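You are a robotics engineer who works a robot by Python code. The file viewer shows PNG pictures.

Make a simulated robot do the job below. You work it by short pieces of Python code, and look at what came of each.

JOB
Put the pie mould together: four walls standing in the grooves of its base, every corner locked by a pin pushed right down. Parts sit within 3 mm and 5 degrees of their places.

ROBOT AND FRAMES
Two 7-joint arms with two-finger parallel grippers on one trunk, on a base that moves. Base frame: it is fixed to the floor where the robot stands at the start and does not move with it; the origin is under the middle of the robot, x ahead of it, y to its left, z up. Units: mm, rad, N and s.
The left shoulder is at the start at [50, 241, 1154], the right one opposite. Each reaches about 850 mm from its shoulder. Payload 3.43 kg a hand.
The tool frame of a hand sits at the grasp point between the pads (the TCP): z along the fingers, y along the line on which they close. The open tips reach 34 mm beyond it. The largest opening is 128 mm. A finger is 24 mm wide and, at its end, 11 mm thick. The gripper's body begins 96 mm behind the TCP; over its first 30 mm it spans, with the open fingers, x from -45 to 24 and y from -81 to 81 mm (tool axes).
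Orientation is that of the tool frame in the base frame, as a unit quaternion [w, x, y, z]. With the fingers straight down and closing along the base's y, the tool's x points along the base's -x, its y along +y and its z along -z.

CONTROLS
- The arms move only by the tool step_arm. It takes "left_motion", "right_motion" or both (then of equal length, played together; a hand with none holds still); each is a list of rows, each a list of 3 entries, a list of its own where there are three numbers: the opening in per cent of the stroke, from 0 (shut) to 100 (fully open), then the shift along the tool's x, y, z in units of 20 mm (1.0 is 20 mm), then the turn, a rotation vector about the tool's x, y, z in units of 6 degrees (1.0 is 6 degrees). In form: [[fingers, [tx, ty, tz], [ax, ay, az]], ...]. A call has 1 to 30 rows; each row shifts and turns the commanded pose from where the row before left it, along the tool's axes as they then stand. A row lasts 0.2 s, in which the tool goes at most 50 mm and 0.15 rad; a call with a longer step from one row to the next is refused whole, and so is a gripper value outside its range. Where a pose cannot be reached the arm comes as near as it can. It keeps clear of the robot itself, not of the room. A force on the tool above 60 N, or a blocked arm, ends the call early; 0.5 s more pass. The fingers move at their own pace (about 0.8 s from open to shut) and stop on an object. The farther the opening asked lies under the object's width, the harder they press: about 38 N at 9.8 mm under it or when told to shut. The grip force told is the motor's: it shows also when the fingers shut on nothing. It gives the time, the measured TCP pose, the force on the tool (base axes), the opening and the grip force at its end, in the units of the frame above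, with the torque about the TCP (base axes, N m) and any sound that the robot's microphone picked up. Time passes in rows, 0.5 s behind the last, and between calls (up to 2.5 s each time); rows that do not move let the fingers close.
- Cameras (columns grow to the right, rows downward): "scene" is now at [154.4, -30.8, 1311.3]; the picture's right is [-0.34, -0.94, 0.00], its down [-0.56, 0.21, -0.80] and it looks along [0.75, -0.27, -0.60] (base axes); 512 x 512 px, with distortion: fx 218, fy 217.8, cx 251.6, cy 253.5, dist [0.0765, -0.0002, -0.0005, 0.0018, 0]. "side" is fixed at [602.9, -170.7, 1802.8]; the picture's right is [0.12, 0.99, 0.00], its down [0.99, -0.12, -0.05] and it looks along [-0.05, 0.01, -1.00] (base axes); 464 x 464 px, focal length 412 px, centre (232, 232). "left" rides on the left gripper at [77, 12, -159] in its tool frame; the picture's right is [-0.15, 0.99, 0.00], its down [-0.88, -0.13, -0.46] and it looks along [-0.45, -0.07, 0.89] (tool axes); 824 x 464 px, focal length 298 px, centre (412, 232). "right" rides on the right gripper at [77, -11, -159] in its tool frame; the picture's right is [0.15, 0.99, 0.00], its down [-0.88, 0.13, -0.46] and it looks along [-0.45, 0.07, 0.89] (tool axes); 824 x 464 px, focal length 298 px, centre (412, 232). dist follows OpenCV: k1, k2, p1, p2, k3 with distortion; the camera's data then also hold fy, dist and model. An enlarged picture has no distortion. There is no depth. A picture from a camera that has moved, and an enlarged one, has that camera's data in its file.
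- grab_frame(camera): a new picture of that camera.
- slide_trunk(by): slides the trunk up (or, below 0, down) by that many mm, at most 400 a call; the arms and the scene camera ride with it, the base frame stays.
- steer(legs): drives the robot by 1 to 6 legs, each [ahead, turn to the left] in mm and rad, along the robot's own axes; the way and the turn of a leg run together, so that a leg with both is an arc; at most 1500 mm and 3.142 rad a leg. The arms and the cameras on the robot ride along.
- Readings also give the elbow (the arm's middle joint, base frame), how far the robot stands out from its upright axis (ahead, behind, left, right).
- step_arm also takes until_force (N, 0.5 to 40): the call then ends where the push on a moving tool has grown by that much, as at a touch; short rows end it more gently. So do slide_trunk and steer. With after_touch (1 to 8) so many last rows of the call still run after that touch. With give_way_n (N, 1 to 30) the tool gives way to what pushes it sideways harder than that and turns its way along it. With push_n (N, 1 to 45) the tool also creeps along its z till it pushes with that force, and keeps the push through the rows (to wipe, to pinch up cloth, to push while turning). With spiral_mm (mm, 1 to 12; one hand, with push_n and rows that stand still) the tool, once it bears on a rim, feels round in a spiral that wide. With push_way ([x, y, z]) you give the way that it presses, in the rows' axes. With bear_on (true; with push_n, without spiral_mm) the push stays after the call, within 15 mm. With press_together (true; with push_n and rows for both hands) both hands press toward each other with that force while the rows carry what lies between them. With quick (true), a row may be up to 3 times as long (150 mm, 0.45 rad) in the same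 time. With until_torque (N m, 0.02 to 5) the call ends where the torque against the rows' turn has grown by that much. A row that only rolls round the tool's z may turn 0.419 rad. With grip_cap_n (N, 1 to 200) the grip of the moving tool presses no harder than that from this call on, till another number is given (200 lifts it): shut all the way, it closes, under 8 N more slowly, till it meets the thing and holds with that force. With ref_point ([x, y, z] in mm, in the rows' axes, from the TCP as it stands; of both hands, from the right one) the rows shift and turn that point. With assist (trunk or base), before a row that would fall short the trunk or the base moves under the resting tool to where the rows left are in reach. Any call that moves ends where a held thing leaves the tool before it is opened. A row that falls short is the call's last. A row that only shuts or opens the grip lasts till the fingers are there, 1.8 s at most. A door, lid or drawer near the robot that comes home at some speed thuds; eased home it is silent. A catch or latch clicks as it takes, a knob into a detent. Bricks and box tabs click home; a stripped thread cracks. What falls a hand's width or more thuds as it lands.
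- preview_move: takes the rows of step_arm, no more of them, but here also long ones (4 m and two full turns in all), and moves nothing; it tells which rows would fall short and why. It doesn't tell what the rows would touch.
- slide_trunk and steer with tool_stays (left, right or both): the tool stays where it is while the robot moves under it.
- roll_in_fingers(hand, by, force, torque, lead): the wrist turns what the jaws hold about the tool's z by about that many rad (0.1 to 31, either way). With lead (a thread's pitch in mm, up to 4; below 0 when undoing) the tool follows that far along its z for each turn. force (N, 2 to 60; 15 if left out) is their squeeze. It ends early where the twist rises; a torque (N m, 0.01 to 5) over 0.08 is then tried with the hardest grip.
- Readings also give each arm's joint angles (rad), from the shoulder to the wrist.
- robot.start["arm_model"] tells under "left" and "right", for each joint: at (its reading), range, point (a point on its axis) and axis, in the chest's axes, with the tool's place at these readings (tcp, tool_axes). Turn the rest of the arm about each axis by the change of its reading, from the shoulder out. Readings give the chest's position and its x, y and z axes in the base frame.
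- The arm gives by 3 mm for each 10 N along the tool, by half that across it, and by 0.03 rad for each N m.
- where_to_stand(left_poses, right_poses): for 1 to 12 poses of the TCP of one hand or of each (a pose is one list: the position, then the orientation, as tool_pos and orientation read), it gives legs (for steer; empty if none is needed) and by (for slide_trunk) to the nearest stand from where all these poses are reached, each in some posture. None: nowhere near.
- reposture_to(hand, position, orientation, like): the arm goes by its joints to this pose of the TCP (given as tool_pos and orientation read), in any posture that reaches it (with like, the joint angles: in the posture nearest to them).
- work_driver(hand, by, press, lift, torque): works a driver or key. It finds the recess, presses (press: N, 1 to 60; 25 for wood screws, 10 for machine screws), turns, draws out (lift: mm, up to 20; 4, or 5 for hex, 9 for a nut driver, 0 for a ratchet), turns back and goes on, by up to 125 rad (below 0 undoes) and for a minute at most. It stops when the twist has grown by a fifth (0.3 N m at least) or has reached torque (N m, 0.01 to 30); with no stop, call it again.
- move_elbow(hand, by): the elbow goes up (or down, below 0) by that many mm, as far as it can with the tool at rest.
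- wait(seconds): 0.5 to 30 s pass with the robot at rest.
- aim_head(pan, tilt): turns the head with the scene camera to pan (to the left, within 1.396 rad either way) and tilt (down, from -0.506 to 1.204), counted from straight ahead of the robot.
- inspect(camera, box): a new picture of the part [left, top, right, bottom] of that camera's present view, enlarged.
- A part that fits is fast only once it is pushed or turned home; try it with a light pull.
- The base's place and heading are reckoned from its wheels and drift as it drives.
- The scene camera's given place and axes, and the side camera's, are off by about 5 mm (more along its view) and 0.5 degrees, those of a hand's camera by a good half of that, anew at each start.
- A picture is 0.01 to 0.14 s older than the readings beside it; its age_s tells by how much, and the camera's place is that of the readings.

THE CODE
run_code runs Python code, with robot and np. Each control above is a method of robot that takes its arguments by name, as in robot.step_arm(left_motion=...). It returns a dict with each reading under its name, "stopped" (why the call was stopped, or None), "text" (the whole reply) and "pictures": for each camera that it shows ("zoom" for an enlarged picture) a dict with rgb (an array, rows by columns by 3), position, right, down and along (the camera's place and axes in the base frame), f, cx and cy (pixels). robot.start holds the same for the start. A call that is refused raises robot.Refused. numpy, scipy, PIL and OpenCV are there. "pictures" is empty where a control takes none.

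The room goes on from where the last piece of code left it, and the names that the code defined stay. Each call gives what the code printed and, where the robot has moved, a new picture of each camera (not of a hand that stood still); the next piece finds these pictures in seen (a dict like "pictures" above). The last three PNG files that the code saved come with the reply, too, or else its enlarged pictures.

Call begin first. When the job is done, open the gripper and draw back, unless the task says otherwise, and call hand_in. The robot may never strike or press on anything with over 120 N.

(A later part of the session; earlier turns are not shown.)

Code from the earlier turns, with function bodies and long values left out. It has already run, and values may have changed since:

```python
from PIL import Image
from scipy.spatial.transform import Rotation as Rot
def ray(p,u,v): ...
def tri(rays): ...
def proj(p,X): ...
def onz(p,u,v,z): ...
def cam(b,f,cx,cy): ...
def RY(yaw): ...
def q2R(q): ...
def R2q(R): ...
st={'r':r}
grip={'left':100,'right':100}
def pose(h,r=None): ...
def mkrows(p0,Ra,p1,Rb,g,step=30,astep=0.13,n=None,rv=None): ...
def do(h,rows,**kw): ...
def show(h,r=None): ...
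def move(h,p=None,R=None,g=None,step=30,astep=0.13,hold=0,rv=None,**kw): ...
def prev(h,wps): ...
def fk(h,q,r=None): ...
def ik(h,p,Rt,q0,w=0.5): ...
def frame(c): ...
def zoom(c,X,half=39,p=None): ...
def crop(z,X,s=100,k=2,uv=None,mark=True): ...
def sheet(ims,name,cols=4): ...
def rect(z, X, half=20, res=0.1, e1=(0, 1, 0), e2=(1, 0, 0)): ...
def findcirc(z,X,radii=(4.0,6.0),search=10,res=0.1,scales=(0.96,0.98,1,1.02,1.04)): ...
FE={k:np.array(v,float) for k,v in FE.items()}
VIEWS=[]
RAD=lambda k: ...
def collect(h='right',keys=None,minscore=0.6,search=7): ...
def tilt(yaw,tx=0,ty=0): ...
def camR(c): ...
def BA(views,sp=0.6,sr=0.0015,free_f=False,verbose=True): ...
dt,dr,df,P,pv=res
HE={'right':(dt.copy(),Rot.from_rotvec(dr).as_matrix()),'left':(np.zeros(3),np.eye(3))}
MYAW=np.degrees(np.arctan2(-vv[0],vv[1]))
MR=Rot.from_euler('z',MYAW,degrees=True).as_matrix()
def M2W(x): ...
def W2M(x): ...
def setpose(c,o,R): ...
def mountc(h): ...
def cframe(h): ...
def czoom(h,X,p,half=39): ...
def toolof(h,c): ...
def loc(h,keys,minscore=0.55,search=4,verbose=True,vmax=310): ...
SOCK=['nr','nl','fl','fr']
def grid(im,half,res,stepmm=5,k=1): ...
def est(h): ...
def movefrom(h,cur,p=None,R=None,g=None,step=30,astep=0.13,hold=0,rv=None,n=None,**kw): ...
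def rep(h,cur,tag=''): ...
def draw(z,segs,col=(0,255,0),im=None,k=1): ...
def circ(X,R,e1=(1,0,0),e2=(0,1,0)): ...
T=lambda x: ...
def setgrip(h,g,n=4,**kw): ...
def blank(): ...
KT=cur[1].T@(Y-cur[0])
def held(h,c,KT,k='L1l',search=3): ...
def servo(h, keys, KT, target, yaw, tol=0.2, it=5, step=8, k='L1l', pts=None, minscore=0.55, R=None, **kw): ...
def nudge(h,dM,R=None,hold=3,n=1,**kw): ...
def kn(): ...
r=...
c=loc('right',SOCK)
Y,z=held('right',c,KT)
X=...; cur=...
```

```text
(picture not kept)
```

```python
setgrip('right',6,2);setgrip('right',20,3);show('right')
c=loc('right',SOCK);Y,z=held('right',c,KT,search=5)
cur=toolof('right',c)
movefrom('right',cur,cur[0]+[0,0,70],None,step=12,hold=2)
c=loc('right',SOCK+['L2l']);rep('right',toolof('right',c))
vs=[]
for X in ([-45,105,25.6],[-45,-105,25.6]):
    z=czoom('right',M2W(X),c);Y,s,sc,vis=findcirc(z,M2W(X),RAD('L1l'),5,scales=(0.98,1,1.02));print(W2M(Y),s,sc);vs.append(z['rgb'])
sheet(vs,'a.png',2)
```

```text
right t 75.6 p [ 611.5 -132.7  874.9] yaw/ty/tx [-91.13   0.32   0.  ] F [0.2, -0.9, 0.4] T [-0.01, 0.02, -0.02] w 25.2 gf 0.1
 loc {'fl': 0.86} d [1.02 1.03 0.53] [ 0.05 -0.05 -0.01] res [ 0.02 -0.01]
 held: tool [103.72  -9.24  42.09] M [-45.72 105.12  25.42] 0.67 1
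 loc {'fl': 0.84} d [0.62 0.64 0.25] [ 0.05 -0.04 -0.  ] res [ 0.01 -0.01]
 M [-37.24   1.33 139.37] yaw -90.04 z-axis lean(u,v) deg [-0.23  0.12] F [-0.36, 0.06, -0.23] T [-0.04, 0.0, 0.02] w 25.2 0.0
[-45.81 105.1   25.6 ] 0.6041744351387024 1
[ -46.4  -105.05   25.6 ] 0.8993269801139832 0.98
at 77 s; pictures: scene, right, side, a.png
```

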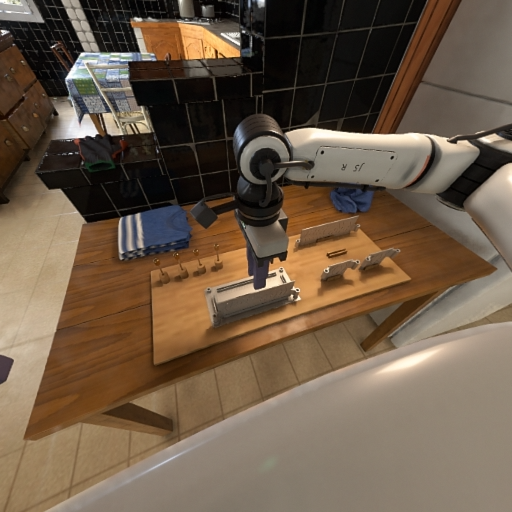

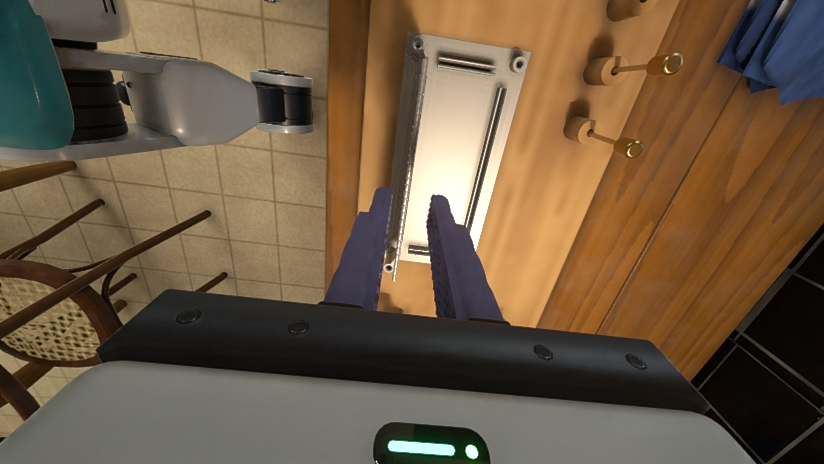

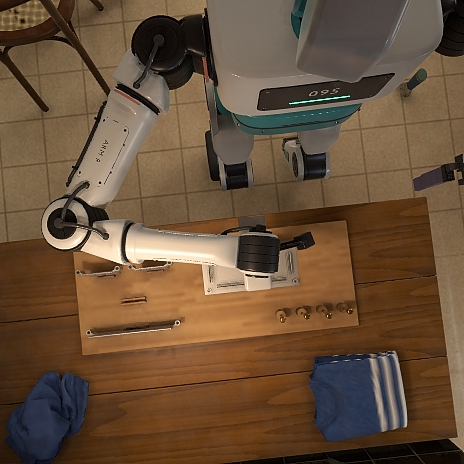

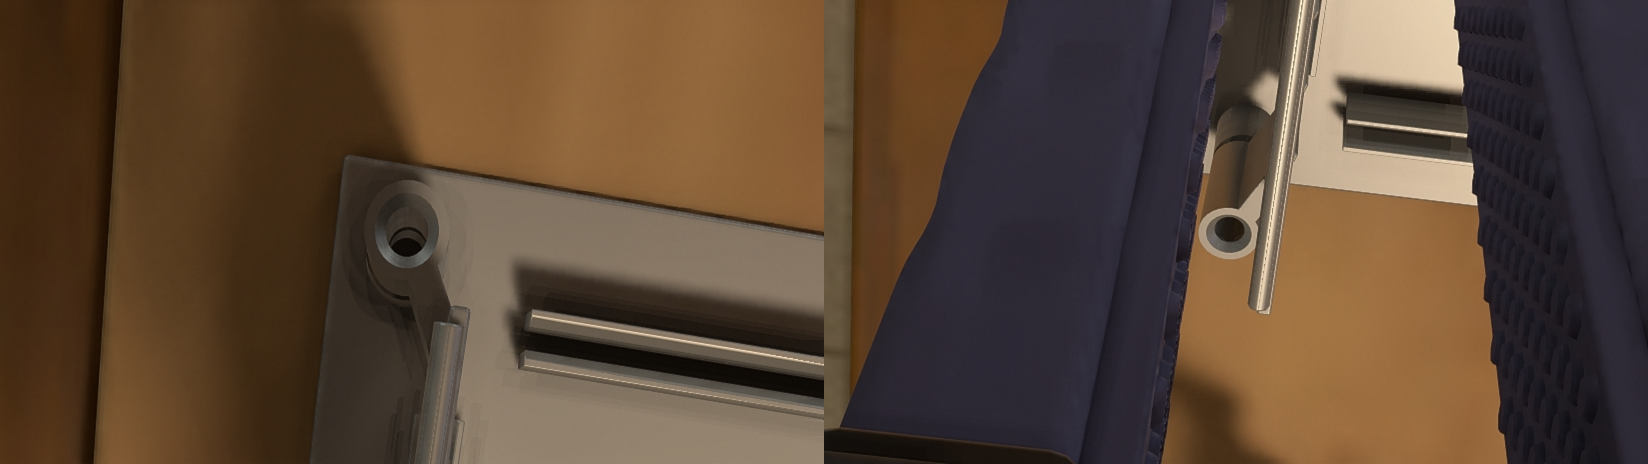

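```python
for k in ('L1l','L1r','nl','nr'):FE.pop(k)
FE['Anl']=M2W([-46.0,105,25.6]);FE['Anr']=M2W([-46.2,-105,25.6])
move('right',M2W([70,90,150]),-90+MYAW,g=100,hold=2)
c=loc('right',list(FE));rep('right',toolof('right',c))
PIN={'P1':[121,57,76],'P2':[120,111,76],'P3':[124,159,76],'P4':[118,206,76]}
vs=[]
for k,X in PIN.items():
    z=czoom('right',M2W(X),c);vs.append(draw(z,[circ(M2W(X),7)]))
sheet(vs,'a.png',2)
```

```text
loc {'fl': 0.81, 'fr': 0.66, 'Anl': 0.66} d [0.28 0.92 0.29] [0.04 0.   0.05] res [ 0.02 -0.05 -0.    0.01 -0.01  0.03]
 M [ 70.76  90.88 148.52] yaw -90.02 z-axis lean(u,v) deg [0.22 0.11] F [0.39, 0.82, -0.35] T [0.03, -0.03, 0.0] w 127.6 0.0
at 79 s; pictures: scene, right, side, a.png
```

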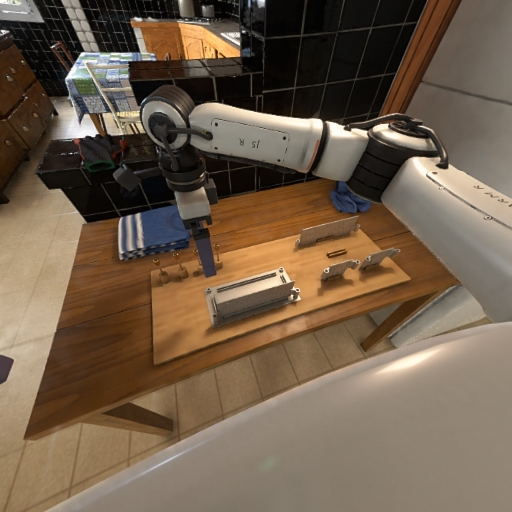

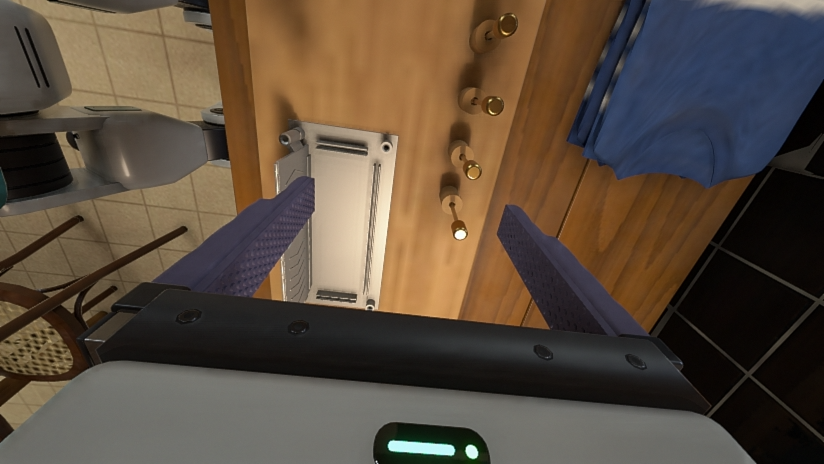

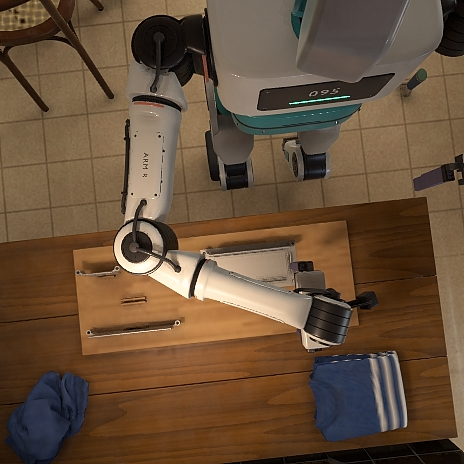

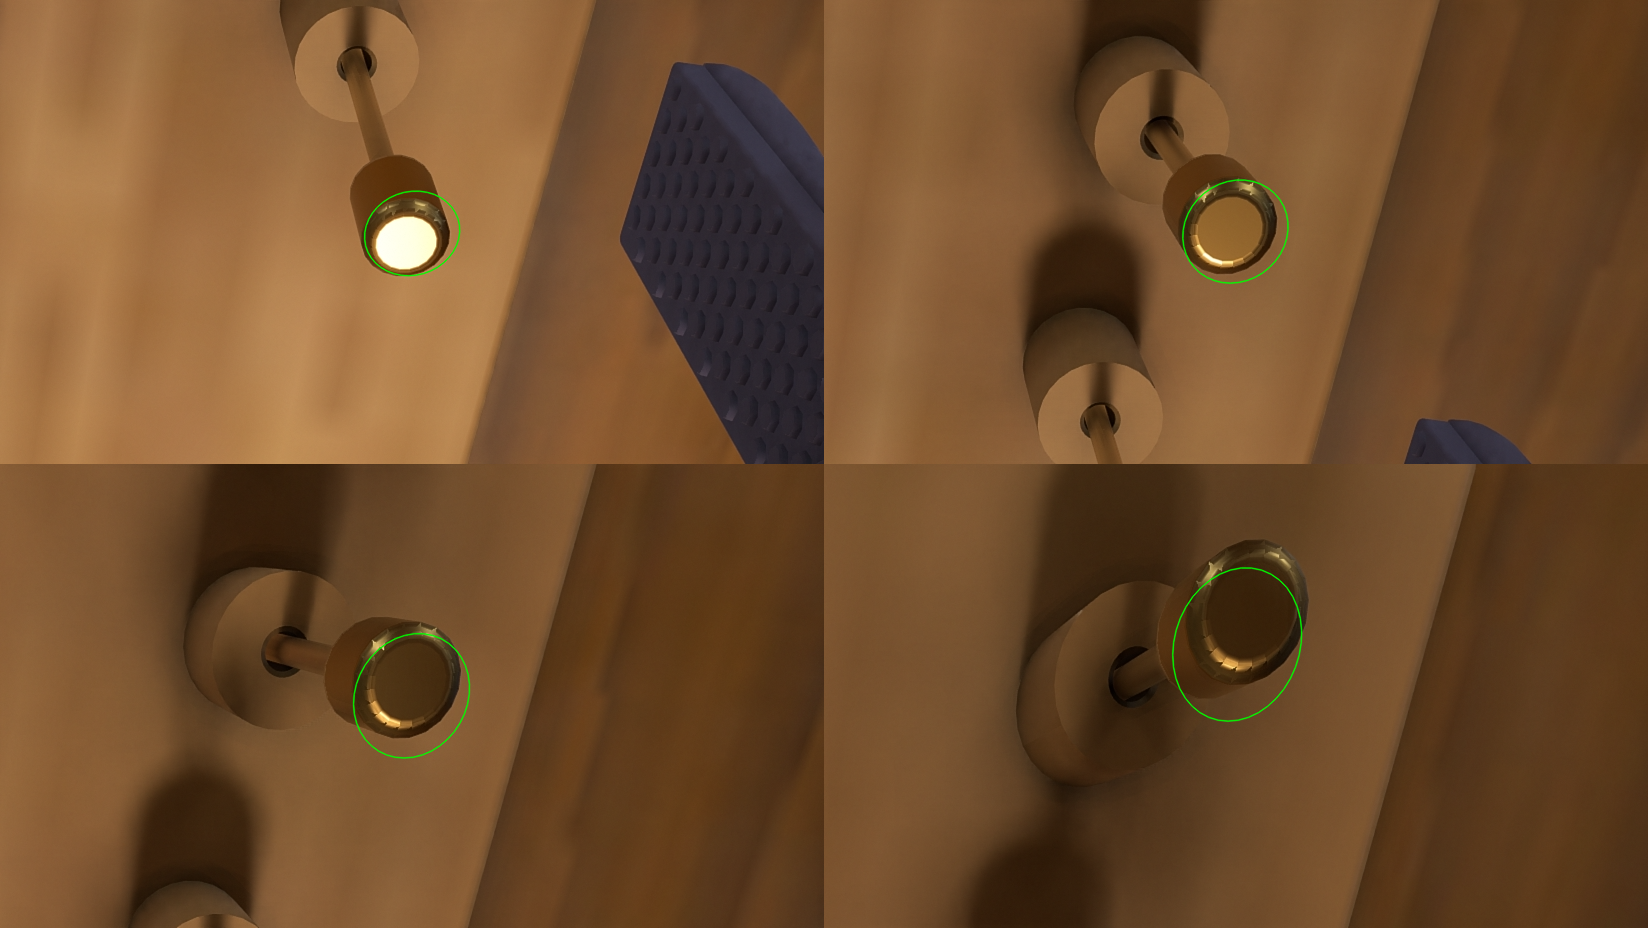

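```python
HOL={'H1':[120,60,16],'H2':[120,110,16],'H3':[120,160,16],'H4':[120,210,16]}
vs=[]
for k in ('H1','H2','H3','H4'):
    X=M2W(HOL[k]);z=czoom('right',X,c)
    o=[(findcirc(z,X,(R,),6,scales=(1,)),R) for R in np.arange(10,12.1,0.25)];b=max(o,key=lambda t:t[0][1]);print(k,W2M(b[0][0]),b[0][1],b[1]);vs.append(b[0][3])
    Y=b[0][0];o=[(findcirc(z,Y,(R,),1,scales=(1,)),R) for R in np.arange(3.1,4.2,0.1)];b=max(o,key=lambda t:t[0][1]);print('  ',W2M(b[0][0]),b[0][1],b[1])
for k in PIN:
    X=M2W(PIN[k]);z=czoom('right',X,c)
    o=[(findcirc(z,X,(R,),6,scales=(1,)),R) for R in np.arange(4.2,5.1,0.1)];b=max(o,key=lambda t:t[0][1]);print(k,W2M(b[0][0]),b[0][1],b[1]);vs.append(b[0][3])
sheet(vs,'a.png',4)
```

```text
H1 [120.18  59.82  16.  ] 0.7954365611076355 11.0
   [120.18  59.82  16.  ] 0.7411209344863892 3.6000000000000005
H2 [120.17 109.98  16.  ] 0.7004259824752808 11.0
   [120.22 109.96  16.  ] 0.6998082399368286 3.6000000000000005
H3 [120.22 160.13  16.  ] 0.5927309393882751 11.0
   [120.25 160.1   16.  ] 0.7196711301803589 3.6000000000000005
H4 [120.2  210.33  16.  ] 0.5025860071182251 11.0
   [120.24 210.32  16.  ] 0.7598025798797607 3.6000000000000005
P1 [120.47  55.38  76.  ] 0.9854282736778259 4.3999999999999995
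P2 [119.45 110.87  76.  ] 0.9121962189674377 4.799999999999998
P3 [123.33 160.32  76.  ] 0.879523515701294 4.999999999999997
P4 [118.55 209.33  76.  ] 0.8797701597213745 4.799999999999998
at 79 s; pictures: a.png
```

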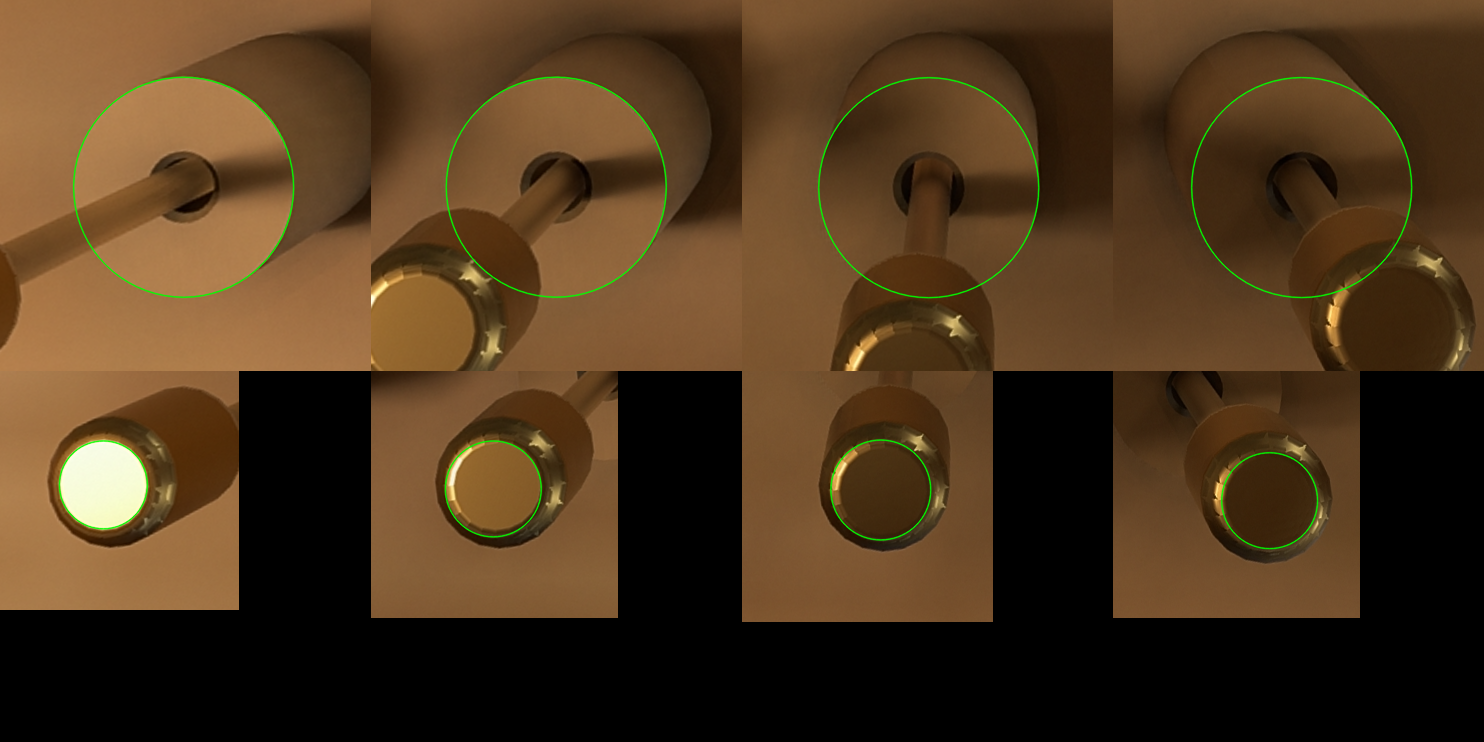

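```python
def RAD(k):
    if k in('nr','nl','fl','fr'):return (3.92,5.88)
    if k[0]=='H':return (3.6,11.0)
    if k[0]=='P':return (4.4,)
    return (4.15,5.72)
for k in HOL:FE[k]=M2W(HOL[k])
for k,X in zip(PIN,([120.5,55.4,76],[119.8,111,76],[123.3,160.3,76],[118.5,209.3,76])):FE[k]=M2W(X)
def collect(h='right',keys=None,minscore=0.6,search=3):
    p0=frame(h);p=cframe(h);obs={}
    for k in keys or FE:
        X=FE[k]
        if (X-p['position'])@p['along']<50: continue
        u,v=proj(p,X)
        if not(12<u<812 and 12<v<310): continue
        z=czoom(h,X,p);Y,s,sc,vis=findcirc(z,X,radii=RAD(k),search=search,scales=(0.985,1,1.015))
        if s>minscore:
            uv=proj(z,Y);obs[k]=((uv[0]-z['cx'])/z['f'],(uv[1]-z['cy'])/z['f'],s,Y)
    V={'h':h,'r':{a:b for a,b in st['r'].items() if a!='pictures'},'cam':{a:b for a,b in p0.items() if a!='rgb'},'obs':obs}
    VIEWS.append(V);print('  ',{k:(round(o[2],2),)+tuple(np.round(W2M(o[3])[:2],1).tolist()) for k,o in obs.items()})
    return V
collect()
for X,y in [([90,110,170],-45),([110,90,170],0),([70,0,180],0),([40,40,170],-130),([20,60,160],-180),([20,-80,170],-180)]:
    move('right',M2W(X),y+MYAW,hold=2);collect()
blank()
```

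```text
{'fl': (0.85, 44.8, 104.1), 'fr': (0.65, 44.6, -105.9), 'Anl': (0.74, -46.1, 104.2), 'H1': (0.76, 119.8, 58.9), 'H2': (0.7, 119.9, 109.0), 'H3': (0.66, 120.0, 159.1), 'H4': (0.63, 120.0, 209.2), 'P1': (0.99, 120.1, 54.5), 'P2': (0.91, 118.9, 110.4), 'P3': (0.8, 123.1, 159.6), 'P4': (0.74, 118.6, 208.2)}
   {'fl': (0.83, 43.3, 104.8), 'S1l': (0.62, -35.3, -185.2), 'Anl': (0.74, -47.4, 104.8), 'H1': (0.75, 118.2, 59.8), 'H2': (0.68, 118.3, 109.8), 'H3': (0.7, 118.3, 159.8), 'H4': (0.65, 118.3, 209.7), 'P1': (0.96, 119.1, 55.9), 'P2': (0.89, 117.9, 111.5), 'P3': (0.8, 122.0, 160.7), 'P4': (0.78, 117.5, 208.8)}
   {'fl': (0.91, 43.5, 104.7), 'fr': (0.92, 43.5, -105.3), 'L2l': (0.89, 108.3, -185.3), 'H1': (0.75, 118.5, 59.7), 'H2': (0.69, 118.5, 109.7), 'H3': (0.7, 118.5, 159.8), 'P1': (0.9, 119.3, 56.7), 'P2': (0.79, 118.1, 112.3), 'P3': (0.79, 122.2, 161.3), 'P4': (0.67, 117.4, 209.7)}
   {'fl': (0.81, 44.0, 104.3), 'fr': (0.8, 44.1, -106.1), 'L2l': (0.92, 109.1, -186.2), 'L2r': (0.74, 109.3, -396.3), 'Anr': (0.68, -47.2, -106.3), 'H1': (0.73, 119.2, 59.2), 'H2': (0.71, 119.1, 109.3), 'H4': (0.68, 119.0, 209.4), 'P1': (0.8, 120.7, 57.2), 'P4': (0.79, 118.3, 210.5)}
   {'fl': (0.83, 43.5, 105.5), 'fr': (0.93, 43.8, -104.7), 'Anl': (0.75, -47.4, 105.4), 'H1': (0.71, 118.7, 60.6), 'P1': (0.97, 119.0, 57.0), 'P2': (0.87, 117.5, 112.9)}
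   {'fl': (0.88, 44.0, 104.9), 'fr': (0.92, 43.9, -104.8), 'L2l': (0.88, 108.5, -184.5), 'Anl': (0.69, -46.8, 105.0), 'H2': (0.66, 118.9, 109.9), 'H3': (0.76, 119.0, 159.9), 'H4': (0.69, 119.0, 209.9), 'P1': (0.91, 119.0, 56.6), 'P2': (0.81, 117.8, 112.6), 'P3': (0.78, 121.6, 161.7), 'P4': (0.75, 116.9, 210.0)}
   {'fl': (0.79, 44.6, 104.2), 'fr': (0.9, 44.4, -105.9), 'L2l': (0.93, 109.5, -186.2), 'L2r': (0.75, 109.5, -397.8), 'H1': (0.79, 119.6, 59.3), 'H2': (0.79, 119.6, 109.2), 'P1': (0.77, 120.0, 58.4)}
at 92 s; pictures: scene, right, side, a.png
```

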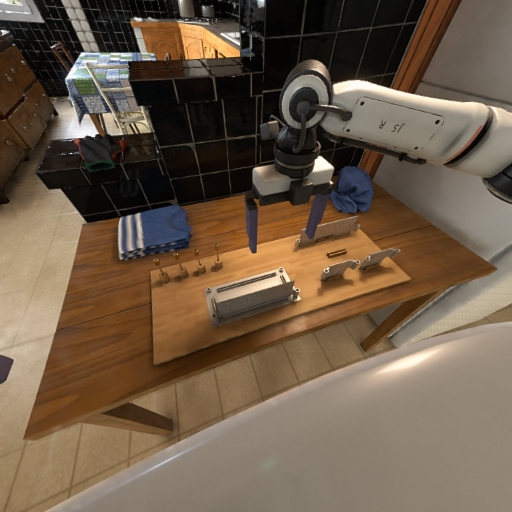

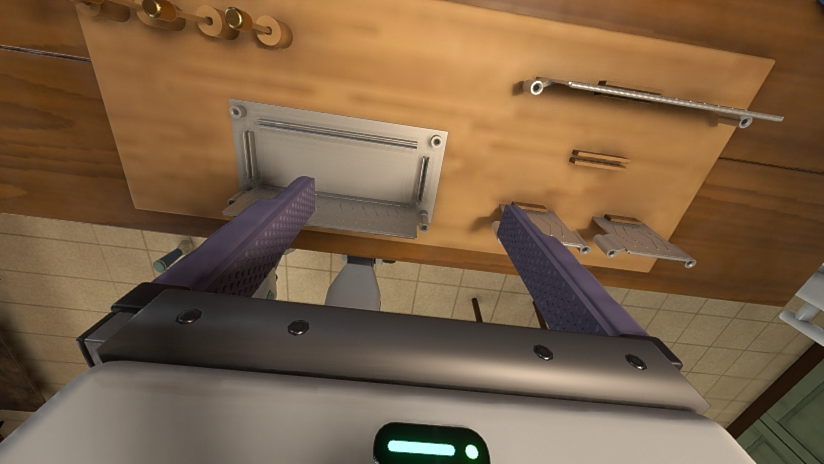

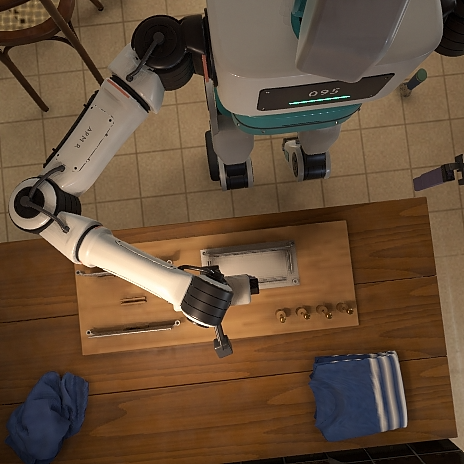

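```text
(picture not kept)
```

```python
OLD={k:P[k] for k in ('L1l','L1r','nl','nr')}
live=list(FE);FE.update(OLD)
res=BA(VIEWS,verbose=False);dt,dr,df,P,pv=res
print(dt,np.degrees(dr));print(np.c_[pv[15:,:3],np.degrees(pv[15:,3:])])
HE['right']=(dt.copy(),Rot.from_rotvec(dr).as_matrix())
MO=np.mean([P[k] for k in('nr','nl','fl','fr')],0)
vv=(P['nl']-P['nr']+P['fl']-P['fr']);MYAW=np.degrees(np.arctan2(-vv[0],vv[1]));MR=Rot.from_euler('z',MYAW,degrees=True).as_matrix()
FE={k:P[k].copy() for k in live}
print(MO,MYAW)
for k in P:print(k,W2M(P[k]),sum(k in V['obs'] for V in VIEWS))
```

```text
[0.   0.18 0.5 ] [0.21 0.34 0.26]
[[ 0.5   0.89  0.39 -0.03  0.19  0.02]
 [-0.08 -0.75  0.17  0.07 -0.08  0.21]
 [ 0.37 -0.21  0.23 -0.06 -0.06 -0.05]
 [ 0.35 -0.22 -1.03  0.02 -0.05  0.04]
 [ 0.62 -0.93  0.09 -0.11  0.06 -0.01]
 [ 0.57  1.2   0.03 -0.17  0.05  0.04]
 [-0.53  0.15 -1.17  0.23 -0.14  0.06]]
[ 647.7  -133.24  807.97] -0.9413856321588537
Anl [-45.5  104.99  26.44] 4
Anr [-19.58 -42.86 234.89] 1
H1 [120.06  60.05  15.94] 6
H2 [120.01 110.09  15.99] 6
H3 [119.96 160.1   16.11] 4
H4 [119.92 210.09  16.05] 4
L1l [  39.92 -185.04   23.53] 8
L1r [  39.96 -394.78   23.76] 5
L2l [ 109.91 -185.05   23.63] 14
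L2r [ 109.86 -394.68   23.91] 8
P1 [119.87  57.21  79.01] 7
P2 [118.53 112.3   78.93] 5
P3 [122.41 160.78  79.23] 4
P4 [117.78 208.54  79.11] 5
S1l [ -32.62 -185.     55.3 ] 9
S1r [ -32.5  -274.91   55.54] 8
S2l [ -32.44 -304.87   55.58] 6
S2r [ -32.34 -394.56   55.86] 4
fl [ 45.   104.99   0.  ] 13
fr [  45.   -105.      0.05] 19
nl [-45.   105.    -0.03] 7
nr [ -45.   -104.99   -0.02] 13
at 92 s; pictures: none, as the robot has not moved
```

```python
for V in VIEWS:V['obs'].pop('Anr',None)
FE.update(OLD)
res=BA(VIEWS,verbose=True);dt,dr,df,P,pv=res
```

```text
dt [0.   0.18 0.5 ] [0.18 1.38 2.68] dr [0.21 0.34 0.26] [0.03 0.04 0.07] df 2.0160096014755507e-09 9.99999640814309e-07 cost 105.63538319472578
rms 0.04972264710557816 max 0.18603820213133102
Anl [603.93 -27.52 834.41]
H1 [768.73 -75.17 823.91]
H2 [769.5  -25.14 823.96]
H3 [770.27  24.87 824.08]
H4 [771.06  74.85 824.02]
L1l [ 684.58 -318.91  831.5 ]
L1r [ 681.17 -528.63  831.73]
L2l [ 754.56 -320.08  831.6 ]
L2r [ 751.06 -529.68  831.88]
P1 [768.49 -78.01 886.98]
P2 [768.06 -22.91 886.9 ]
P3 [772.73  25.5  887.2 ]
P4 [768.89  73.34 887.08]
S1l [ 612.05 -317.68  863.27]
S1r [ 610.69 -407.59  863.51]
S2l [ 610.25 -437.54  863.55]
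S2r [ 608.88 -527.21  863.83]
fl [694.42 -29.   807.97]
fr [ 690.97 -238.97  808.02]
nl [604.43 -27.52 807.94]
nr [ 600.98 -237.48  807.95]
[[-0.32 -0.22 -0.22 -0.02  0.09  0.04]
 [ 0.6  -0.33 -0.08  0.06  0.04  0.01]
 [ 0.57 -0.18 -0.    0.   -0.01 -0.02]
 [ 0.31  0.18 -0.17 -0.07 -0.09 -0.05]
 [-0.04  0.34  1.18 -0.01 -0.04 -0.02]
 [-0.24  0.6   0.97 -0.07  0.01 -0.07]
 [-0.08  0.46 -0.52  0.08  0.02  0.02]
 [-0.57  0.36  0.41  0.06  0.01 -0.05]
 [-0.57 -0.66  1.29 -0.07  0.01 -0.12]
 [-0.37  0.27 -0.24  0.11 -0.12 -0.06]
 [ 0.4  -0.8  -0.36  0.05 -0.02  0.03]
 [ 0.16  0.8  -0.16  0.07 -0.   -0.01]
 [-0.05 -1.01 -0.25 -0.06  0.03 -0.01]
 [-0.58  0.24  0.6   0.    0.04 -0.  ]
 [-1.45 -0.17 -0.91 -0.05  0.13  0.06]
 [ 0.5   0.89  0.39 -0.03  0.19  0.02]
 [-0.08 -0.75  0.17  0.07 -0.08  0.21]
 [ 0.37 -0.21  0.23 -0.06 -0.06 -0.05]
 [ 0.35 -0.22 -1.03  0.02 -0.05  0.04]
 [ 0.62 -0.93  0.09 -0.11  0.06 -0.01]
 [ 0.57  1.2   0.03 -0.17  0.05  0.04]
 [-0.53  0.15 -1.17  0.23 -0.14  0.06]]
at 92 s; pictures: none, as the robot has not moved
```

```python
MC={k:W2M(P[k]) for k in P if k!='Anr'}
MO_=np.mean([P[k] for k in('nr','nl','fl','fr')],0);vv=(P['nl']-P['nr']+P['fl']-P['fr']);yw=np.degrees(np.arctan2(-vv[0],vv[1]));Rm_=Rot.from_euler('z',yw,degrees=True).as_matrix()
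MC={k:(P[k]-MO_)@Rm_ for k in P}
tnew,Rnew=mountc('right')
res1=BA(VIEWS[:15],verbose=False);HE['right']=(res1[0].copy(),Rot.from_rotvec(res1[1]).as_matrix())
told,Rold=mountc('right');print('KT old',KT,'with new calib',tnew+Rnew@Rold.T@(KT-told))
MO=np.array([648.1,-133.2,807.9]);MYAW=-1.1;MR=Rot.from_euler('z',MYAW,degrees=True).as_matrix()
FE={k:M2W(MC[k]) for k in MC if k not in OLD}
move('right',M2W([119.4,-290,170]),-90+MYAW,g=25)
move('right',M2W([119.4,-290,110]),-90+MYAW,hold=2)
c=loc('right',[k for k in FE if k[0]!='P']);cur=toolof('right',c);rep('right',cur)
movefrom('right',cur,M2W([119.4,-290,66]),-90+MYAW,step=12,hold=2,until_force=6)
c=loc('right',[k for k in FE if k[0]!='P']);cur=toolof('right',c);rep('right',cur);blank()
```

```text
KT old [103.79  -8.04  42.09] with new calib [103.68  -8.41  42.23]
 loc {'L2l': 0.85, 'L2r': 0.66} d [-0.96 -0.15 -0.74] [0.02 0.03 0.  ] res [-0.01  0.01 -0.01 -0.02]
 M [ 120.31 -290.97  109.55] yaw -89.94 z-axis lean(u,v) deg [-0.11 -0.04] F [0.09, -0.19, -0.51] T [-0.01, -0.01, -0.03] w 32.3 0.1
 loc {'L2l': 0.82} d [0.65 0.33 0.05] [ 0.01 -0.01 -0.03] res [ 0.01 -0.  ]
 M [ 120.17 -290.33   65.9 ] yaw -89.98 z-axis lean(u,v) deg [ 0.38 -0.28] F [0.0, 0.12, -0.11] T [0.03, 0.0, 0.0] w 32.3 0.1
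at 98 s; pictures: scene, right, side, a.png
```

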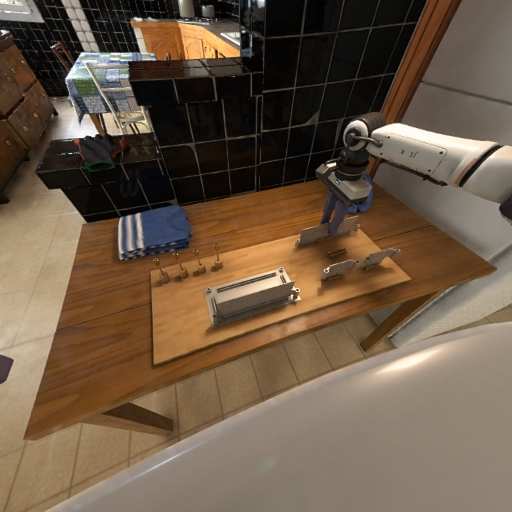

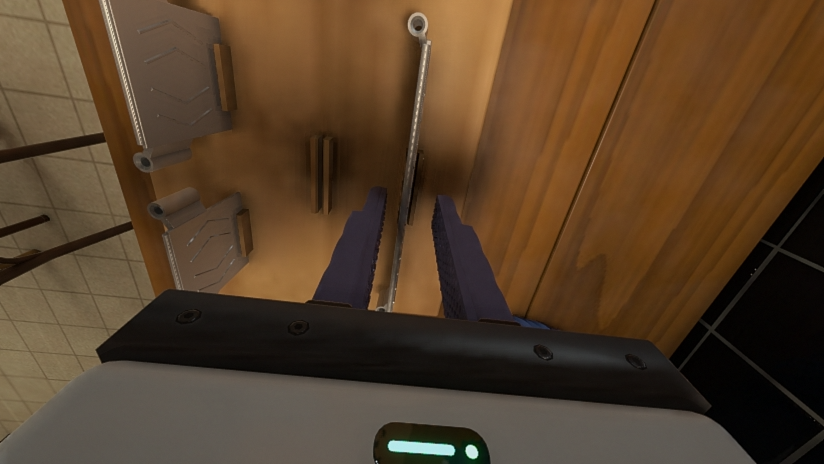

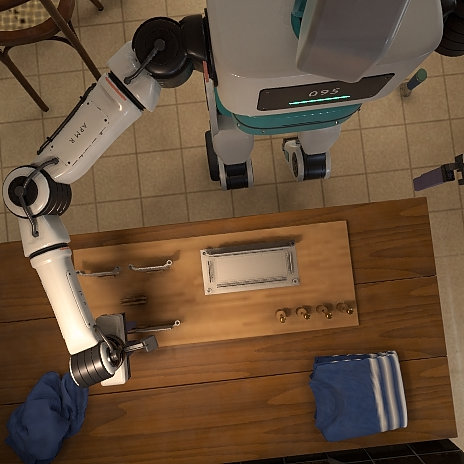

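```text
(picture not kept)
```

```python
nudge('right',[-0.5,0,0],R=cur[1])
c=loc('right',['L2l','S1r','S2l'],minscore=0.45);cur=toolof('right',c);rep('right',cur)
setgrip('right',10,2);setgrip('right',0,5)
c=loc('right',['S1r','S2l'],minscore=0.45);cur=toolof('right',c);rep('right',cur)
X=M2W([111.8,-185,23.95]);z=czoom('right',X,c);Y,s,sc,vis=findcirc(z,X,RAD('L1l'),5,scales=(0.98,1,1.02));print(W2M(Y),s,sc)
KT=cur[1].T@(Y-cur[0]);print('knuckle in tool',KT)
Image.fromarray(z['rgb']).save('a.png')
```

```text
loc {'L2l': 0.83} d [0.44 0.33 0.05] [ 0.01 -0.01 -0.02] res [ 0.01 -0.  ]
 M [ 119.58 -290.09   65.6 ] yaw -89.98 z-axis lean(u,v) deg [ 0.37 -0.28] F [0.07, 0.01, 0.1] T [-0.01, 0.01, 0.0] w 32.3 0.0
 loc {} d [0. 0. 0.] [0. 0. 0.] res []
 M [ 119.77 -290.11   65.23] yaw -89.94 z-axis lean(u,v) deg [ 0.43 -0.23] F [0.24, -0.06, 0.26] T [-0.01, -0.06, 0.05] w 1.5 37.9
[ 111.97 -185.05   23.95] 0.9049045443534851 0.98
knuckle in tool [105.22  -7.99  40.8 ]
at 101 s; pictures: scene, right, side, a.png
```

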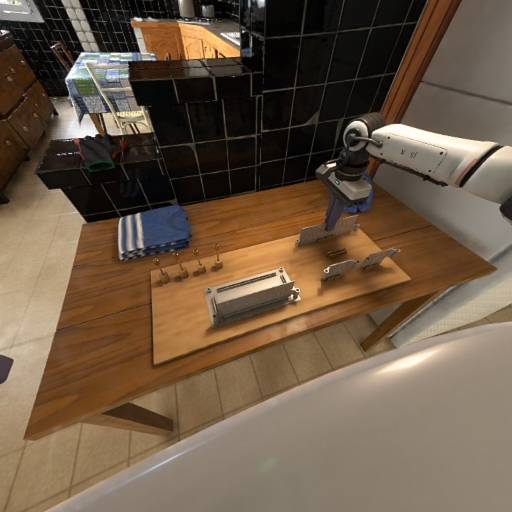

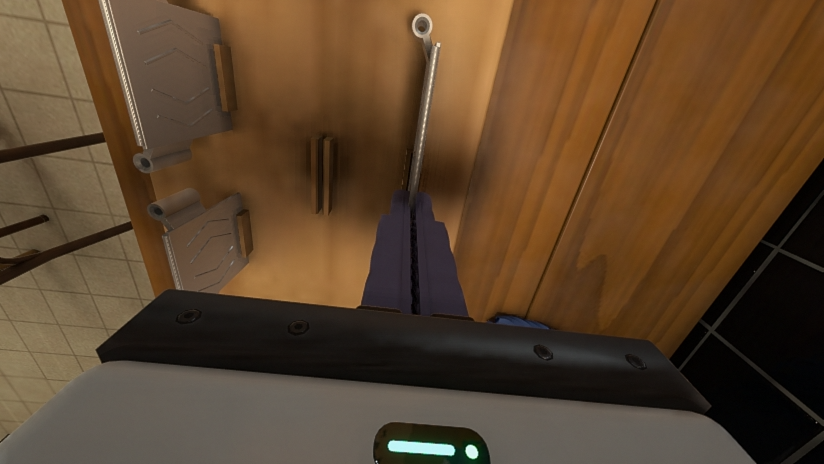

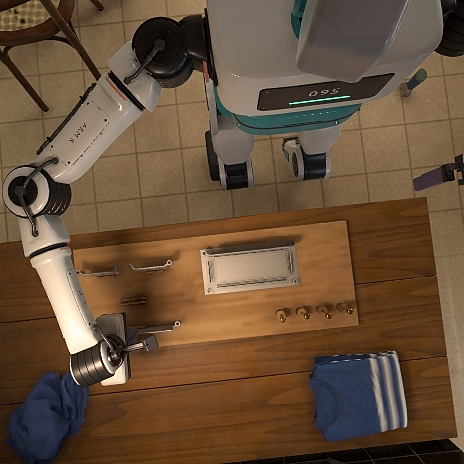

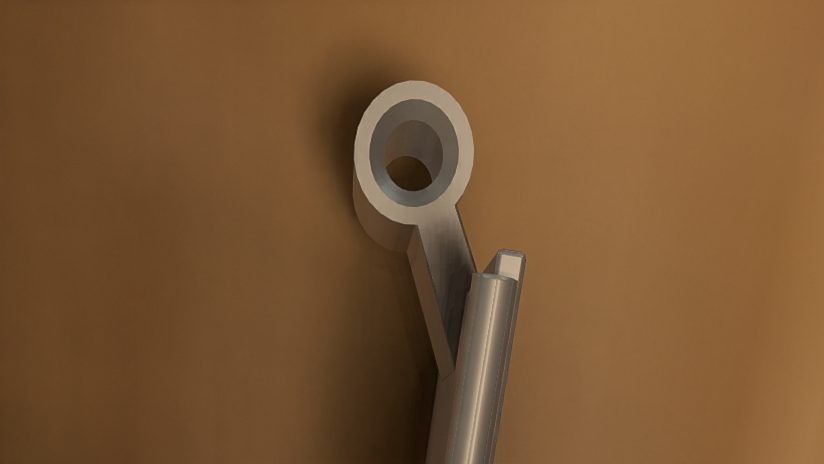

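```python
for k in('L2l','L2r'):FE.pop(k)
r=movefrom('right',cur,cur[0]+[0,0,25],None,step=5,until_force=10);show('right')
if not r['stopped']:
    cur=est('right');movefrom('right',cur,M2W([119,-290,175]),-90+MYAW,step=20)
    cur=est('right');movefrom('right',cur,M2W([70,-200,175]),-180+MYAW,step=25,astep=0.1)
    cur=est('right');movefrom('right',cur,M2W([37,-100,175]),-270+MYAW,step=25,astep=0.1)
    cur=est('right');movefrom('right',cur,M2W([37,0,165]),-270+MYAW,step=25,hold=3)
    LM=['fl','fr','Anl','H1','H2','H3','H4','S1l']
    c=loc('right',LM);cur=toolof('right',c);rep('right',cur)
    Y,z=held('right',c,KT);Image.fromarray(z['rgb']).save('a.png');print(st['r']['right_joint angles'])
```

```text
right t 102.7 p [ 761.7 -424.7  897.6] yaw/ty/tx [-90.97  -0.4   -0.25] F [-0.4, -0.1, -1.3] T [-0.01, 0.01, 0.0] w 1.6 gf 38.0
 loc {'fr': 0.79, 'H1': 0.76, 'H2': 0.78, 'H3': 0.58} d [-0.78 -0.7   1.01] [-0.02  0.03  0.05] res [ 0.03 -0.02 -0.05 -0.01 -0.02 -0.    0.05  0.03]
 M [ 38.72  -1.09 167.05] yaw 89.89 z-axis lean(u,v) deg [-0.05  0.1 ] F [-0.03, 0.31, -1.42] T [-0.04, 0.01, 0.04] w 1.6 38.3
 held: tool [105.27  -7.94  40.8 ] M [  46.43 -106.31  126.06] 0.9 0.98
[1.534, 0.585, -1.351, 1.724, -1.569, 1.772, 2.73]
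at 113 s; pictures: scene, right, side, a.png
```

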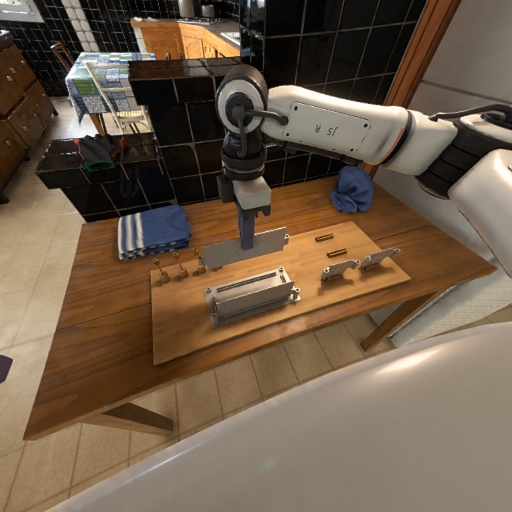

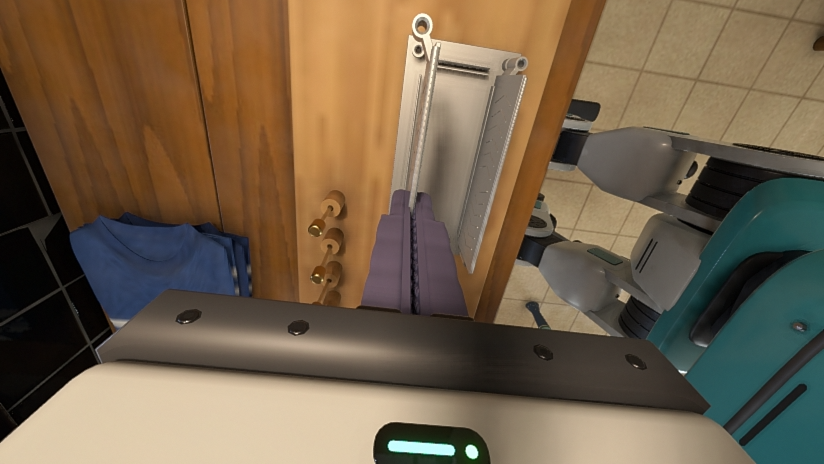

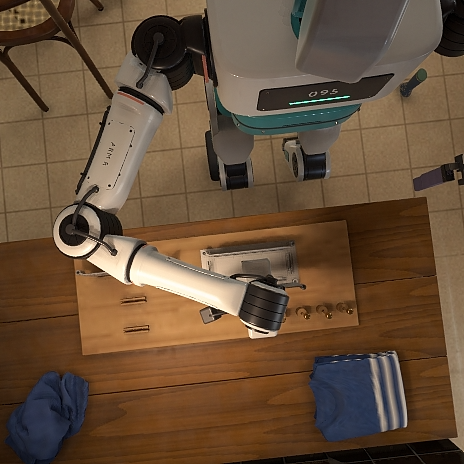

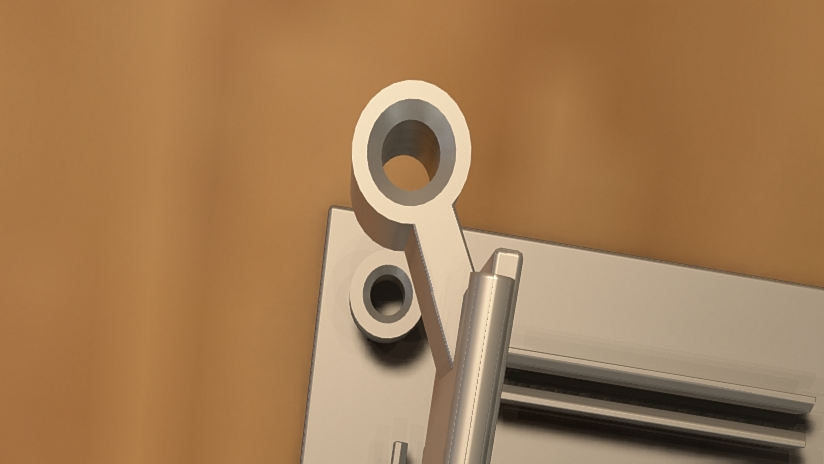

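```python
def reg(h,c,name,XM,search=4):
    X=M2W(XM);z=czoom(h,X,c);Y,s,sc,vis=findcirc(z,X,RAD(name),search,scales=(0.98,1,1.02));print(' reg',name,W2M(Y),round(s,2),sc)
    if s>0.55:FE[name]=Y
    return z
reg('right',c,'Anr',[-45.8,-105,26.3])
LM=['fr','Anr','H1','H2','H3']
def kn(h='right',keys=None,verbose=False):
    c=loc(h,keys or LM,verbose=verbose);cur=toolof(h,c);st['c']=c;return W2M(cur[0]+cur[1]@KT),cur
def trim(target,h='right',tol=0.25,it=8,axes=(1,1,0),gain=0.6,ztol=1.0):
    for i in range(it+1):
        X,cur=kn(h);e=(np.array(target,float)-X)*np.array(axes);rep(h,cur,' trim %s'%X)
        if (np.abs(e[:2]).max()<tol and abs(e[2])<ztol) or i==it:break
        r=nudge(h,e*gain if np.abs(e).max()<2 else e*0.9,R=cur[1],n=max(1,int(np.abs(e).max()/3)))
        if r['stopped']:break
    return X,cur
Rt=RY(-270+MYAW)
movefrom('right',cur,M2W([45,-105,60])-Rt@KT,Rt,step=12,hold=3,until_force=5)
X,cur=kn(verbose=True);rep('right',cur,'%s'%X)
nudge('right',np.array([45,-105,40])-X,R=cur[1],n=4,until_force=5)
X,cur=kn(verbose=True)
X,cur=trim([45,-105,40])
Y,z=held('right',st['c'],KT);Image.fromarray(z['rgb']).save('a.png')
```

```text
reg Anr [ -46.03 -104.95   26.3 ] 0.84 0.98
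 loc {'Anr': 0.67, 'H1': 0.77, 'H2': 0.79} d [ 0.42  0.13 -0.6 ] [ 0.01 -0.01  0.02] res [-0.01  0.01 -0.02 -0.02  0.02  0.01]
[  44.41 -103.5    58.18] M [36.61  1.68 99.13] yaw 89.90 z-axis lean(u,v) deg [-0.02  0.08] F [0.44, 0.27, -1.46] T [0.0, 0.01, -0.01] w 1.6 38.1
 loc {'Anr': 0.68, 'H1': 0.77, 'H2': 0.79} d [ 0.48  0.94 -0.61] [ 0.01 -0.01 -0.04] res [-0.01  0.02 -0.02 -0.    0.02 -0.01]
 trim [  45.82 -106.54   40.03] M [37.99 -1.36 80.97] yaw 89.91 z-axis lean(u,v) deg [0.02 0.08] F [-0.33, -0.19, -0.8] T [-0.02, 0.0, 0.02] w 1.6 37.6
 trim [  44.69 -105.14   40.49] M [36.87  0.02 81.47] yaw 89.90 z-axis lean(u,v) deg [0.04 0.1 ] F [-0.48, 0.04, -1.04] T [-0.02, -0.02, 0.0] w 1.6 37.9
 trim [  44.7  -105.22   40.11] M [36.89 -0.05 81.09] yaw 89.89 z-axis lean(u,v) deg [0.03 0.1 ] F [-0.13, -0.04, -0.85] T [0.01, 0.01, 0.0] w 1.6 38.0
 trim [  44.76 -105.23   40.12] M [36.94 -0.07 81.11] yaw 89.89 z-axis lean(u,v) deg [0.04 0.11] F [0.14, 0.01, -1.27] T [0.02, -0.02, 0.03] w 1.6 38.6
 held: tool [105.28  -7.93  40.8 ] M [  44.7  -105.29   40.12] 0.8 0.98
at 120 s; pictures: scene, right, side, a.png
```

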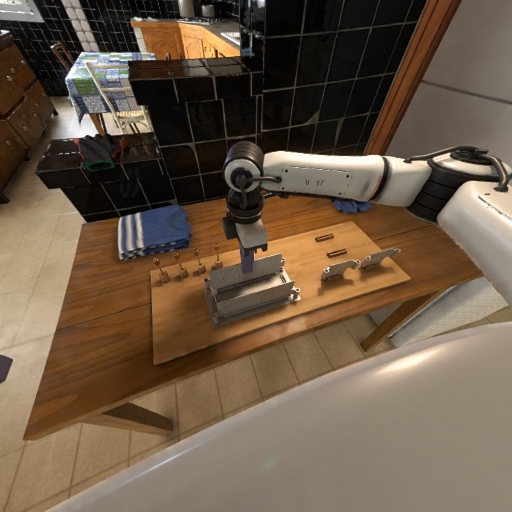

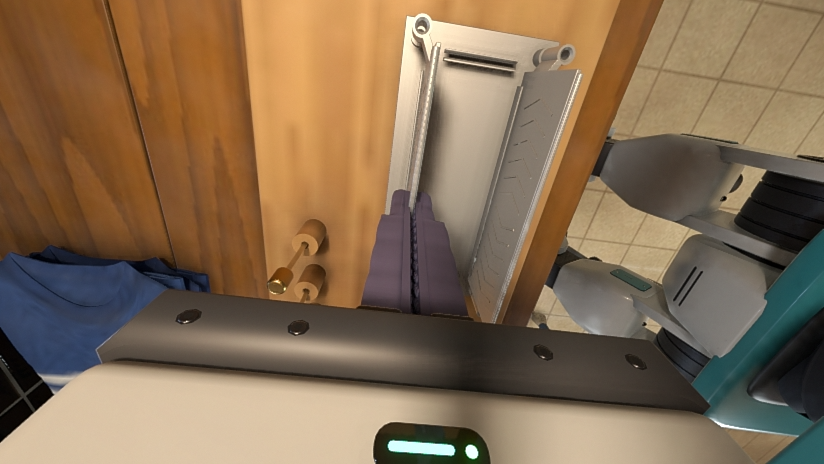

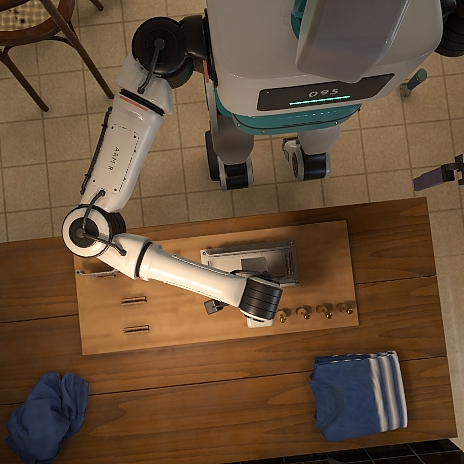

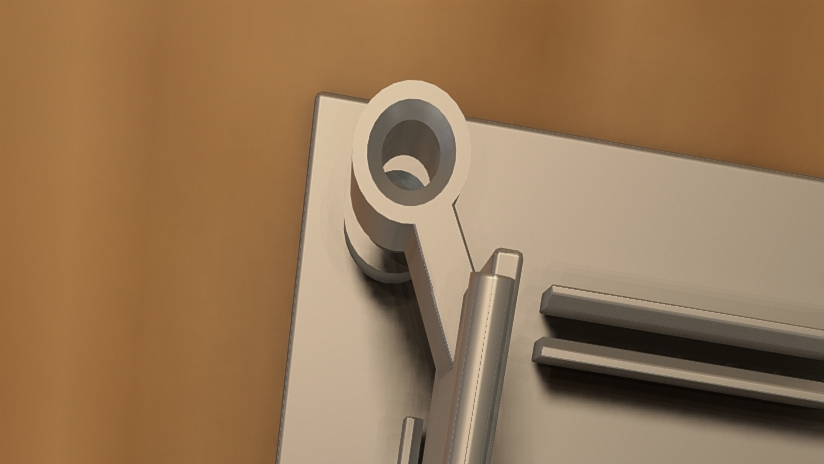

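```python
r=nudge('right',[0.1,0.1,-10],R=cur[1],n=10,until_force=4)
X,cur=kn();rep('right',cur,'%s'%X)
if not r['stopped']:
    X,cur=trim([45,-105,0],axes=(0,1,0),it=4)
    r=nudge('right',[0,0,-8],R=cur[1],n=12,hold=0,until_force=4)
    X,cur=kn();rep('right',cur,'%s'%X)
    if X[2]<27.2: X,cur=trim([45,-105,0],axes=(0,1,0),it=6)
Y,z=held('right',st['c'],KT);Image.fromarray(z['rgb']).save('a.png')
z=czoom('right',M2W([-37,-85,0]),st['c']);Image.fromarray(z['rgb']).save('b.png')
```

```text
[  44.74 -104.51   30.47] M [36.88  0.62 71.53] yaw 89.98 z-axis lean(u,v) deg [-0.13  0.13] F [-0.25, 0.02, -0.88] T [0.02, 0.08, 0.0] w 1.4 38.1
 trim [  44.74 -104.51   30.48] M [36.88  0.62 71.53] yaw 89.98 z-axis lean(u,v) deg [-0.13  0.13] F [-0.25, 0.02, -0.88] T [0.02, 0.08, 0.0] w 1.4 38.1
 trim [  44.83 -104.49   30.66] M [36.92  0.69 71.59] yaw 90.00 z-axis lean(u,v) deg [-0.12  0.06] F [-0.83, 0.27, -0.91] T [0.02, 0.07, 0.09] w 1.4 38.3
 trim [  44.84 -104.48   30.67] M [36.93  0.71 71.59] yaw 90.01 z-axis lean(u,v) deg [-0.12  0.05] F [-0.6, -0.23, -1.15] T [-0.04, 0.06, 0.03] w 1.4 38.0
 trim [  44.88 -105.74   30.67] M [36.96 -0.58 71.64] yaw 90.00 z-axis lean(u,v) deg [-0.11  0.08] F [-0.61, 0.5, -1.15] T [0.02, 0.07, 0.08] w 1.4 38.2
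 trim [  44.9  -105.8    30.82] M [36.97 -0.63 71.77] yaw 90.01 z-axis lean(u,v) deg [-0.11  0.07] F [-1.17, -0.15, -1.2] T [-0.01, 0.05, 0.04] w 1.4 38.7
STOPPED stopped in row 10 (right hand): the force on the tool changed by as much as was asked; the commanded pose now lies on the row's line, as far along as the tool got
[  44.7  -105.26   25.92] M [36.78 -0.21 67.18] yaw 89.98 z-axis lean(u,v) deg [-0.03  0.25] F [0.0, -0.5, 0.1] T [0.12, 0.05, 0.07] w 1.4 38.0
 trim [  44.7  -105.26   25.91] M [36.78 -0.22 67.18] yaw 89.98 z-axis lean(u,v) deg [-0.03  0.25] F [0.0, -0.5, 0.1] T [0.12, 0.05, 0.07] w 1.4 38.0
 trim [  44.63 -106.35   26.64] M [36.67 -1.23 67.72] yaw 89.99 z-axis lean(u,v) deg [-0.01  0.15] F [0.33, -0.03, -1.35] T [0.03, -0.06, 0.02] w 1.4 37.9
 trim [  45.09 -104.44   26.5 ] M [37.05  0.73 67.43] yaw 90.06 z-axis lean(u,v) deg [-0.08  0.06] F [-0.7, -0.21, -1.16] T [0.03, 0.06, 0.04] w 1.4 37.7
 trim [  45.61 -104.74   26.74] M [37.62  0.41 67.74] yaw 90.14 z-axis lean(u,v) deg [-0.35  0.08] F [-1.87, 0.45, -0.83] T [0.02, 0.18, 0.13] w 1.4 38.0
 trim [  45.67 -104.83   26.56] M [37.7   0.3  67.61] yaw 90.13 z-axis lean(u,v) deg [-0.35  0.11] F [-2.38, 0.28, -0.87] T [0.06, 0.15, 0.12] w 1.4 37.8
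 held: tool [105.24  -8.08  40.8 ] M [  45.77 -104.85   26.56] 0.79 0.98
at 133 s; pictures: scene, right, side, a.png, b.png
```

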